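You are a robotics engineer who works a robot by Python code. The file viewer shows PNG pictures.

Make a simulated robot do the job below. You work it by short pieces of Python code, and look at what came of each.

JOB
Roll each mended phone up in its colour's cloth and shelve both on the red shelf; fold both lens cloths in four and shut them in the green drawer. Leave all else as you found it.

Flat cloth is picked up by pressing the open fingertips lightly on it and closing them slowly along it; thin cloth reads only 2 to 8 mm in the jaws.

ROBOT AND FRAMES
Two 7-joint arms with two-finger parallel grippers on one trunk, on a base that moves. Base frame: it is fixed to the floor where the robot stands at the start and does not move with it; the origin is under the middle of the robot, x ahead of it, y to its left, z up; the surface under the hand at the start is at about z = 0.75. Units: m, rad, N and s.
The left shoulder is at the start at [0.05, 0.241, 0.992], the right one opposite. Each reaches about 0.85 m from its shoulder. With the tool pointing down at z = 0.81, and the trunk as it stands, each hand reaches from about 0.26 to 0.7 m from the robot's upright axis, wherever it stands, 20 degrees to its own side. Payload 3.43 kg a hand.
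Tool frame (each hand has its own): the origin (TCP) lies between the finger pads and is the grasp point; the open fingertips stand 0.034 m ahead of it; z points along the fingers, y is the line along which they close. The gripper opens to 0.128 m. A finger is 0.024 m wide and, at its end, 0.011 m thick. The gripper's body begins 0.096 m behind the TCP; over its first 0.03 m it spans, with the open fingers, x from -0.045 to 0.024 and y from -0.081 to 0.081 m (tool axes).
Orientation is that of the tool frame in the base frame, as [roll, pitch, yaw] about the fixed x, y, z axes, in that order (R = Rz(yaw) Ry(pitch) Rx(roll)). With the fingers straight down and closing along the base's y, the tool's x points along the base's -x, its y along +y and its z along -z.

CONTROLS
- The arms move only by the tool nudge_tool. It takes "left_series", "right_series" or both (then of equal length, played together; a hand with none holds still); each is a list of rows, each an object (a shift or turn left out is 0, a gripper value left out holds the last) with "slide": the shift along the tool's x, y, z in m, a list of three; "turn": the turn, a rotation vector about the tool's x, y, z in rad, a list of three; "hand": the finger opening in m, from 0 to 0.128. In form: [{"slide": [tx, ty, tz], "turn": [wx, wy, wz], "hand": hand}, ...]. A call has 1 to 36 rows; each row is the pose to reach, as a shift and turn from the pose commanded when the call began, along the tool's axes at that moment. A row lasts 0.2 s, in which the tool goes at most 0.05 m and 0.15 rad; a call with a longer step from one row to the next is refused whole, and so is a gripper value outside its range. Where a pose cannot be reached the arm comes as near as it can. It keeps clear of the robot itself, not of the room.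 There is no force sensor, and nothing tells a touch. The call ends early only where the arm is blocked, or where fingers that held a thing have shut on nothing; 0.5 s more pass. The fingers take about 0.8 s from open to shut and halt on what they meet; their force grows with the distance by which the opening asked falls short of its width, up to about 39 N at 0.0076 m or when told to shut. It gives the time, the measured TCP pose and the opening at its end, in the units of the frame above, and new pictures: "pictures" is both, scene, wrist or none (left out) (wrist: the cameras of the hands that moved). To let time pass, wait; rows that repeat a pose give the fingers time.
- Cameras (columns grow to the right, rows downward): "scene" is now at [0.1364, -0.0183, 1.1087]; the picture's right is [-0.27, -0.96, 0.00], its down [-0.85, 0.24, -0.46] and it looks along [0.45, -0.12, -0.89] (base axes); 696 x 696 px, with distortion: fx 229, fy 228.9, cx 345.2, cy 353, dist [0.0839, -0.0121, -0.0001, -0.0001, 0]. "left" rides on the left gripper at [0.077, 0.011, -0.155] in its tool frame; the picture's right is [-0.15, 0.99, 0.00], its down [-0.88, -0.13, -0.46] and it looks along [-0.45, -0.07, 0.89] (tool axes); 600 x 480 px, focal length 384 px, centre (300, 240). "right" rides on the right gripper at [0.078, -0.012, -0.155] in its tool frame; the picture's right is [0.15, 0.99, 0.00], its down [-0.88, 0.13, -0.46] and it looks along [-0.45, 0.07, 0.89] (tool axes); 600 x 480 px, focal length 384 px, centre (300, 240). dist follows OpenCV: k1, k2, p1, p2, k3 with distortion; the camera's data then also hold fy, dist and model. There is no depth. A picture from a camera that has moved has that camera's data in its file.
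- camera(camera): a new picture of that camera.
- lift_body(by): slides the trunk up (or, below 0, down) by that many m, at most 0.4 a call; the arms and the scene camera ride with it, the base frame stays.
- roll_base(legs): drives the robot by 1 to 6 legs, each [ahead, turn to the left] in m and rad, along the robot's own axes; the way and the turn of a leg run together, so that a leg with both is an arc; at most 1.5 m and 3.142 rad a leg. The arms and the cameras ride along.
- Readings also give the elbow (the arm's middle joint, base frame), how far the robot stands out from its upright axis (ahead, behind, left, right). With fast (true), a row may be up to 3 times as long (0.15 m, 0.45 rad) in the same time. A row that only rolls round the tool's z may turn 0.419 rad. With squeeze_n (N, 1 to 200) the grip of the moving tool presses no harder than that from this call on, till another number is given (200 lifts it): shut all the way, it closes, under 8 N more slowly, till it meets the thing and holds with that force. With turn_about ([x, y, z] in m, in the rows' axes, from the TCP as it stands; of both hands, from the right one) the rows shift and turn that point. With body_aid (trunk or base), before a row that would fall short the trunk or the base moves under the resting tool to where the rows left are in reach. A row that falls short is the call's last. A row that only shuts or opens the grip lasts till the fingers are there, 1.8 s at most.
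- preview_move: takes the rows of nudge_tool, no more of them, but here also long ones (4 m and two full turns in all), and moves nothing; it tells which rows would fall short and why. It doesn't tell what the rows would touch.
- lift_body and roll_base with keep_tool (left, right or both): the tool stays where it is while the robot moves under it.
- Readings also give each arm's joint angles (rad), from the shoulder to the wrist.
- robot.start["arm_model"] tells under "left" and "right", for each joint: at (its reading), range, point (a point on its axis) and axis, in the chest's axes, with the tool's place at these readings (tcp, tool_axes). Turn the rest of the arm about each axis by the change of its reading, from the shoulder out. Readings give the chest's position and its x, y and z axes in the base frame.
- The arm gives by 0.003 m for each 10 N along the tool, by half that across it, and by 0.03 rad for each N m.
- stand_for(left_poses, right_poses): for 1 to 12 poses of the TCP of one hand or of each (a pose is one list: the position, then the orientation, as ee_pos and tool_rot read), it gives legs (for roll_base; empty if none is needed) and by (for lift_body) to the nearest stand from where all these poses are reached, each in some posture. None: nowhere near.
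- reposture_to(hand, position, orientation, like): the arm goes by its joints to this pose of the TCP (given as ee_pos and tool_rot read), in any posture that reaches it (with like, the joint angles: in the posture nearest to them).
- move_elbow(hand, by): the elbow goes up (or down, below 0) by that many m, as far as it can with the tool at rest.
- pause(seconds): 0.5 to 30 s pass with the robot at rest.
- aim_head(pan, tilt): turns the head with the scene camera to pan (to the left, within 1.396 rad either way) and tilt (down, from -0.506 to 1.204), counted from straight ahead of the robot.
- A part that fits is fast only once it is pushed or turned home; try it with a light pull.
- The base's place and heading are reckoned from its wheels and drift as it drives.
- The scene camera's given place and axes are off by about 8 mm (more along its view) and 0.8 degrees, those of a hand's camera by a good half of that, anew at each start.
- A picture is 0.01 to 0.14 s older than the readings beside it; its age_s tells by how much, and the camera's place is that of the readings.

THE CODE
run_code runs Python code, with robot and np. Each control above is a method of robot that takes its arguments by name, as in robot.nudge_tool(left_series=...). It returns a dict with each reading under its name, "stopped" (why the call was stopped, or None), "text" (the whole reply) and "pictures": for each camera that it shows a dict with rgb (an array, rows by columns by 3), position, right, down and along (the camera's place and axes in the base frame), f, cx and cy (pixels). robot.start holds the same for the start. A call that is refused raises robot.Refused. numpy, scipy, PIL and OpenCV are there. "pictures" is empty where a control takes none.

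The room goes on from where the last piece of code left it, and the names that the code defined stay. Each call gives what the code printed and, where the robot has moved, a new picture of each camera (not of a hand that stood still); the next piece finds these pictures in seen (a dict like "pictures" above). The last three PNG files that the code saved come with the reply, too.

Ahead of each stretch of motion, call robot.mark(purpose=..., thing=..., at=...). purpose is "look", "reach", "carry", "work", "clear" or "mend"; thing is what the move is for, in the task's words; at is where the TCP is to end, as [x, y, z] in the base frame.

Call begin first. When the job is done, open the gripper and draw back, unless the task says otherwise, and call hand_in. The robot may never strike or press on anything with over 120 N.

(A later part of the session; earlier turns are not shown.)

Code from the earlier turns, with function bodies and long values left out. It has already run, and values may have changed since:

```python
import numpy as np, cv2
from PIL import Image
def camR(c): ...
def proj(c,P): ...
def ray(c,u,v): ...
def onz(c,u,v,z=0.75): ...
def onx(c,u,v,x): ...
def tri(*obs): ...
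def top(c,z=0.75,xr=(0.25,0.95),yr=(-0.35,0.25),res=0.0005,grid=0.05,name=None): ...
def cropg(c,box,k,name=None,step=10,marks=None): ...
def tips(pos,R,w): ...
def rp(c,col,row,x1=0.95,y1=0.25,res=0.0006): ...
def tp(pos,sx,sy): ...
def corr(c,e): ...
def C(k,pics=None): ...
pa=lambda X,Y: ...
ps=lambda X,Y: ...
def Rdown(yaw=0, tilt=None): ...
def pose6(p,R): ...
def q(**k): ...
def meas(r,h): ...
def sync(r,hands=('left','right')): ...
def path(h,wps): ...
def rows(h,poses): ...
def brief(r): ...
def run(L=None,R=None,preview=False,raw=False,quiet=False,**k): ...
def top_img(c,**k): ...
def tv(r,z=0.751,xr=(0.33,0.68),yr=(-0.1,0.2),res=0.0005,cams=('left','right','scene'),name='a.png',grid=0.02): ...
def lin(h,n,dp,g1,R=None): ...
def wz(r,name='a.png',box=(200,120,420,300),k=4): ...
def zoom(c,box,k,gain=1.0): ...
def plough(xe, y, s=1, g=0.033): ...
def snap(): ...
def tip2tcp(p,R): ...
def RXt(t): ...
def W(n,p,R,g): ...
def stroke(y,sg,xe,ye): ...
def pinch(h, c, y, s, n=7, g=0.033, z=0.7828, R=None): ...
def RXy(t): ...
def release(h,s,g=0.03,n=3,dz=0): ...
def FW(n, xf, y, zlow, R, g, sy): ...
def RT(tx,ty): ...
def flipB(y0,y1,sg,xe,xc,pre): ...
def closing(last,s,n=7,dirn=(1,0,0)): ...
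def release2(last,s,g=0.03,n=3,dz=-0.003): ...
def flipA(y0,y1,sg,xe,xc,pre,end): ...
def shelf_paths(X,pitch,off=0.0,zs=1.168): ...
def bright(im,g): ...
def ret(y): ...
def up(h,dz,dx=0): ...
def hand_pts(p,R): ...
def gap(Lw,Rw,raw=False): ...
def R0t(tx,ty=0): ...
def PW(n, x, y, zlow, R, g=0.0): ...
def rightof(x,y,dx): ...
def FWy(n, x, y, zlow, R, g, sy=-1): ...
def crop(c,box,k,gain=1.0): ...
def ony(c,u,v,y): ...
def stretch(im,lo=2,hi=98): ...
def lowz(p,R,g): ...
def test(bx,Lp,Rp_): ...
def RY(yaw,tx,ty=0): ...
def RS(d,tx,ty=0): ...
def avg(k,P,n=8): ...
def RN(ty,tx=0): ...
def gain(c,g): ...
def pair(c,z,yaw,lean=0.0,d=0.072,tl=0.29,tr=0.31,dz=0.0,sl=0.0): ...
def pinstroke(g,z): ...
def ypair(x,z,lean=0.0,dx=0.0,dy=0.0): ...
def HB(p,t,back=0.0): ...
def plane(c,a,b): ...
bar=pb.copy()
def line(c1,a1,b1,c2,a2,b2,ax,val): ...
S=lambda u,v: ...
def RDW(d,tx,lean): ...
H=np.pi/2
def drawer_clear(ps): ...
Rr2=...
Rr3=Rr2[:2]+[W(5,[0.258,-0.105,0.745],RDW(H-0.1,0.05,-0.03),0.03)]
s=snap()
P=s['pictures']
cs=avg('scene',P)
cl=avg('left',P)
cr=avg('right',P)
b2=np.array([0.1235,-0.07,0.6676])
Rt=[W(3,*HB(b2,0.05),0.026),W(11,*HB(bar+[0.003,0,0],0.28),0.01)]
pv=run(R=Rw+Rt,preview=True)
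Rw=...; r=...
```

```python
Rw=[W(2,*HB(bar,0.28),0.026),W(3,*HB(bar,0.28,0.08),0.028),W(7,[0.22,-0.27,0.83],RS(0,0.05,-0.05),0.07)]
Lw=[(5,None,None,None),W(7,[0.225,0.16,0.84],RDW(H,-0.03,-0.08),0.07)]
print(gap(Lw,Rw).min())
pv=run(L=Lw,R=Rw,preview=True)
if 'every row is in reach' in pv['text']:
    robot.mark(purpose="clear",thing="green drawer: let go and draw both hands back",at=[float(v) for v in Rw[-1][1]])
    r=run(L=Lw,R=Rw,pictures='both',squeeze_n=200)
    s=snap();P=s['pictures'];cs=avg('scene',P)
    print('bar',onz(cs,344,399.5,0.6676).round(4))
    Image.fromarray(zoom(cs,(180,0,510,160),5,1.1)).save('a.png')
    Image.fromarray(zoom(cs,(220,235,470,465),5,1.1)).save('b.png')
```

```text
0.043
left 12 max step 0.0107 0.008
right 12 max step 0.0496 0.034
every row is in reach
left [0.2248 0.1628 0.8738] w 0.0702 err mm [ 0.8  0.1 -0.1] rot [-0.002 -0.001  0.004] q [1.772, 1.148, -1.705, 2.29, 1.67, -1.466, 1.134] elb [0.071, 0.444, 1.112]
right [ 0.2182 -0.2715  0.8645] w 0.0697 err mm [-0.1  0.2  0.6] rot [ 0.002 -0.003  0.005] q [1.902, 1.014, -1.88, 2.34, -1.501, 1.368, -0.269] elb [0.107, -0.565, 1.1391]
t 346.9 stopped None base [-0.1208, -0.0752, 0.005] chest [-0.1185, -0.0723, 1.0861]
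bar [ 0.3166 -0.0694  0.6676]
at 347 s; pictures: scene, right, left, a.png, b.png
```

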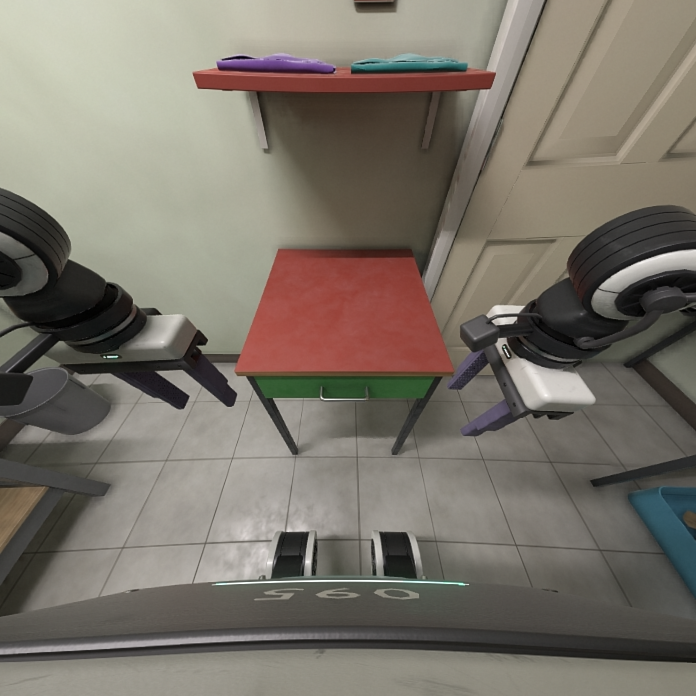

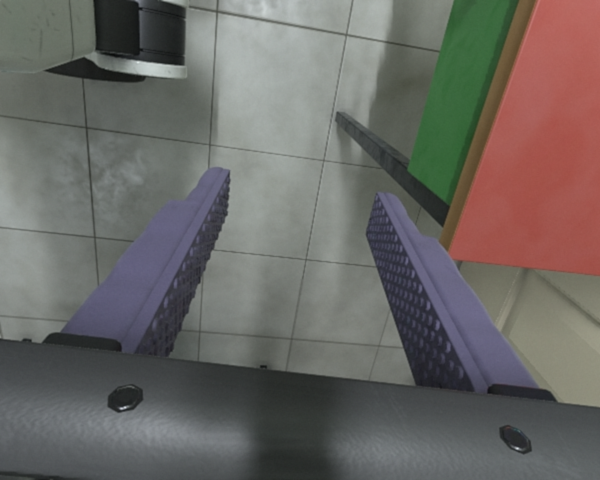

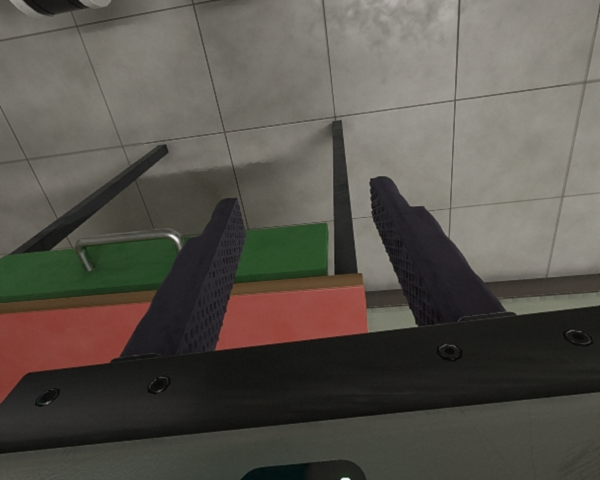

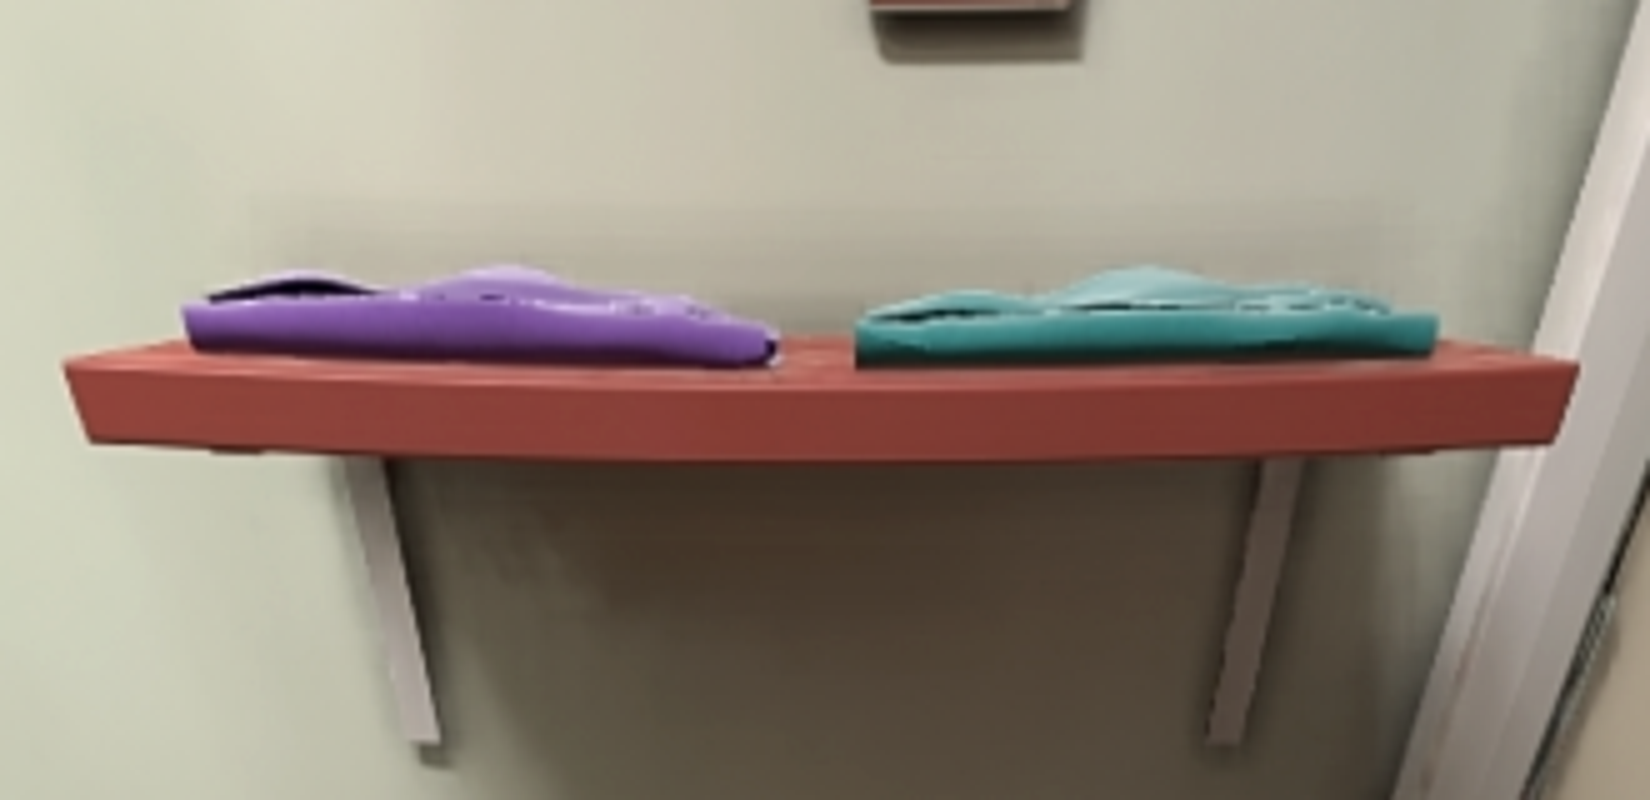

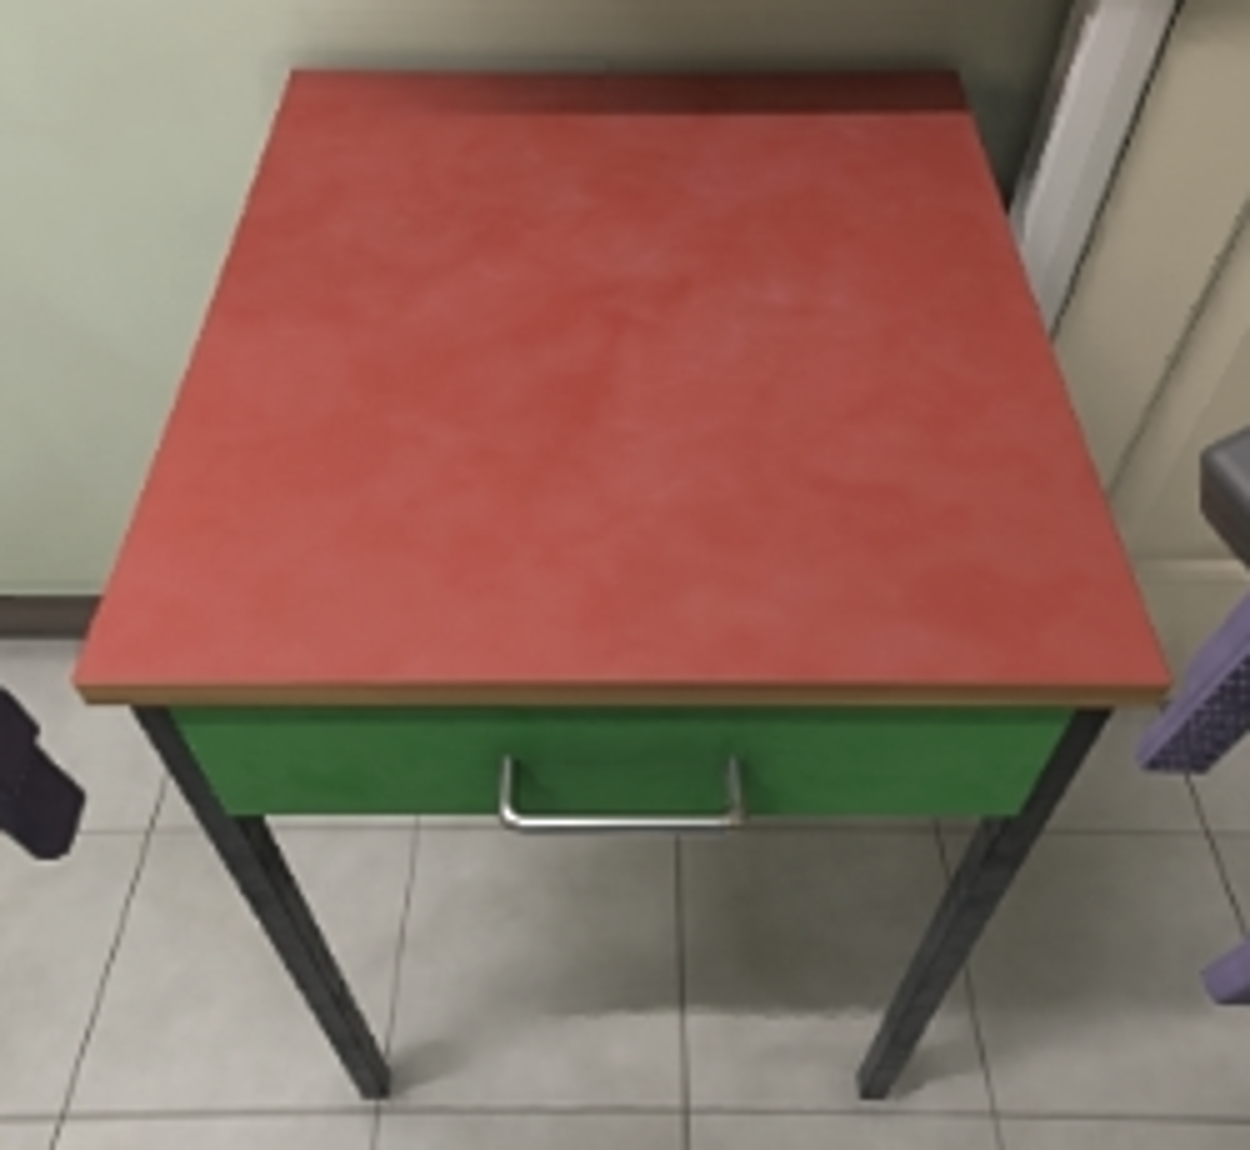

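Request:
hand_in()

```text
Handed in.
```

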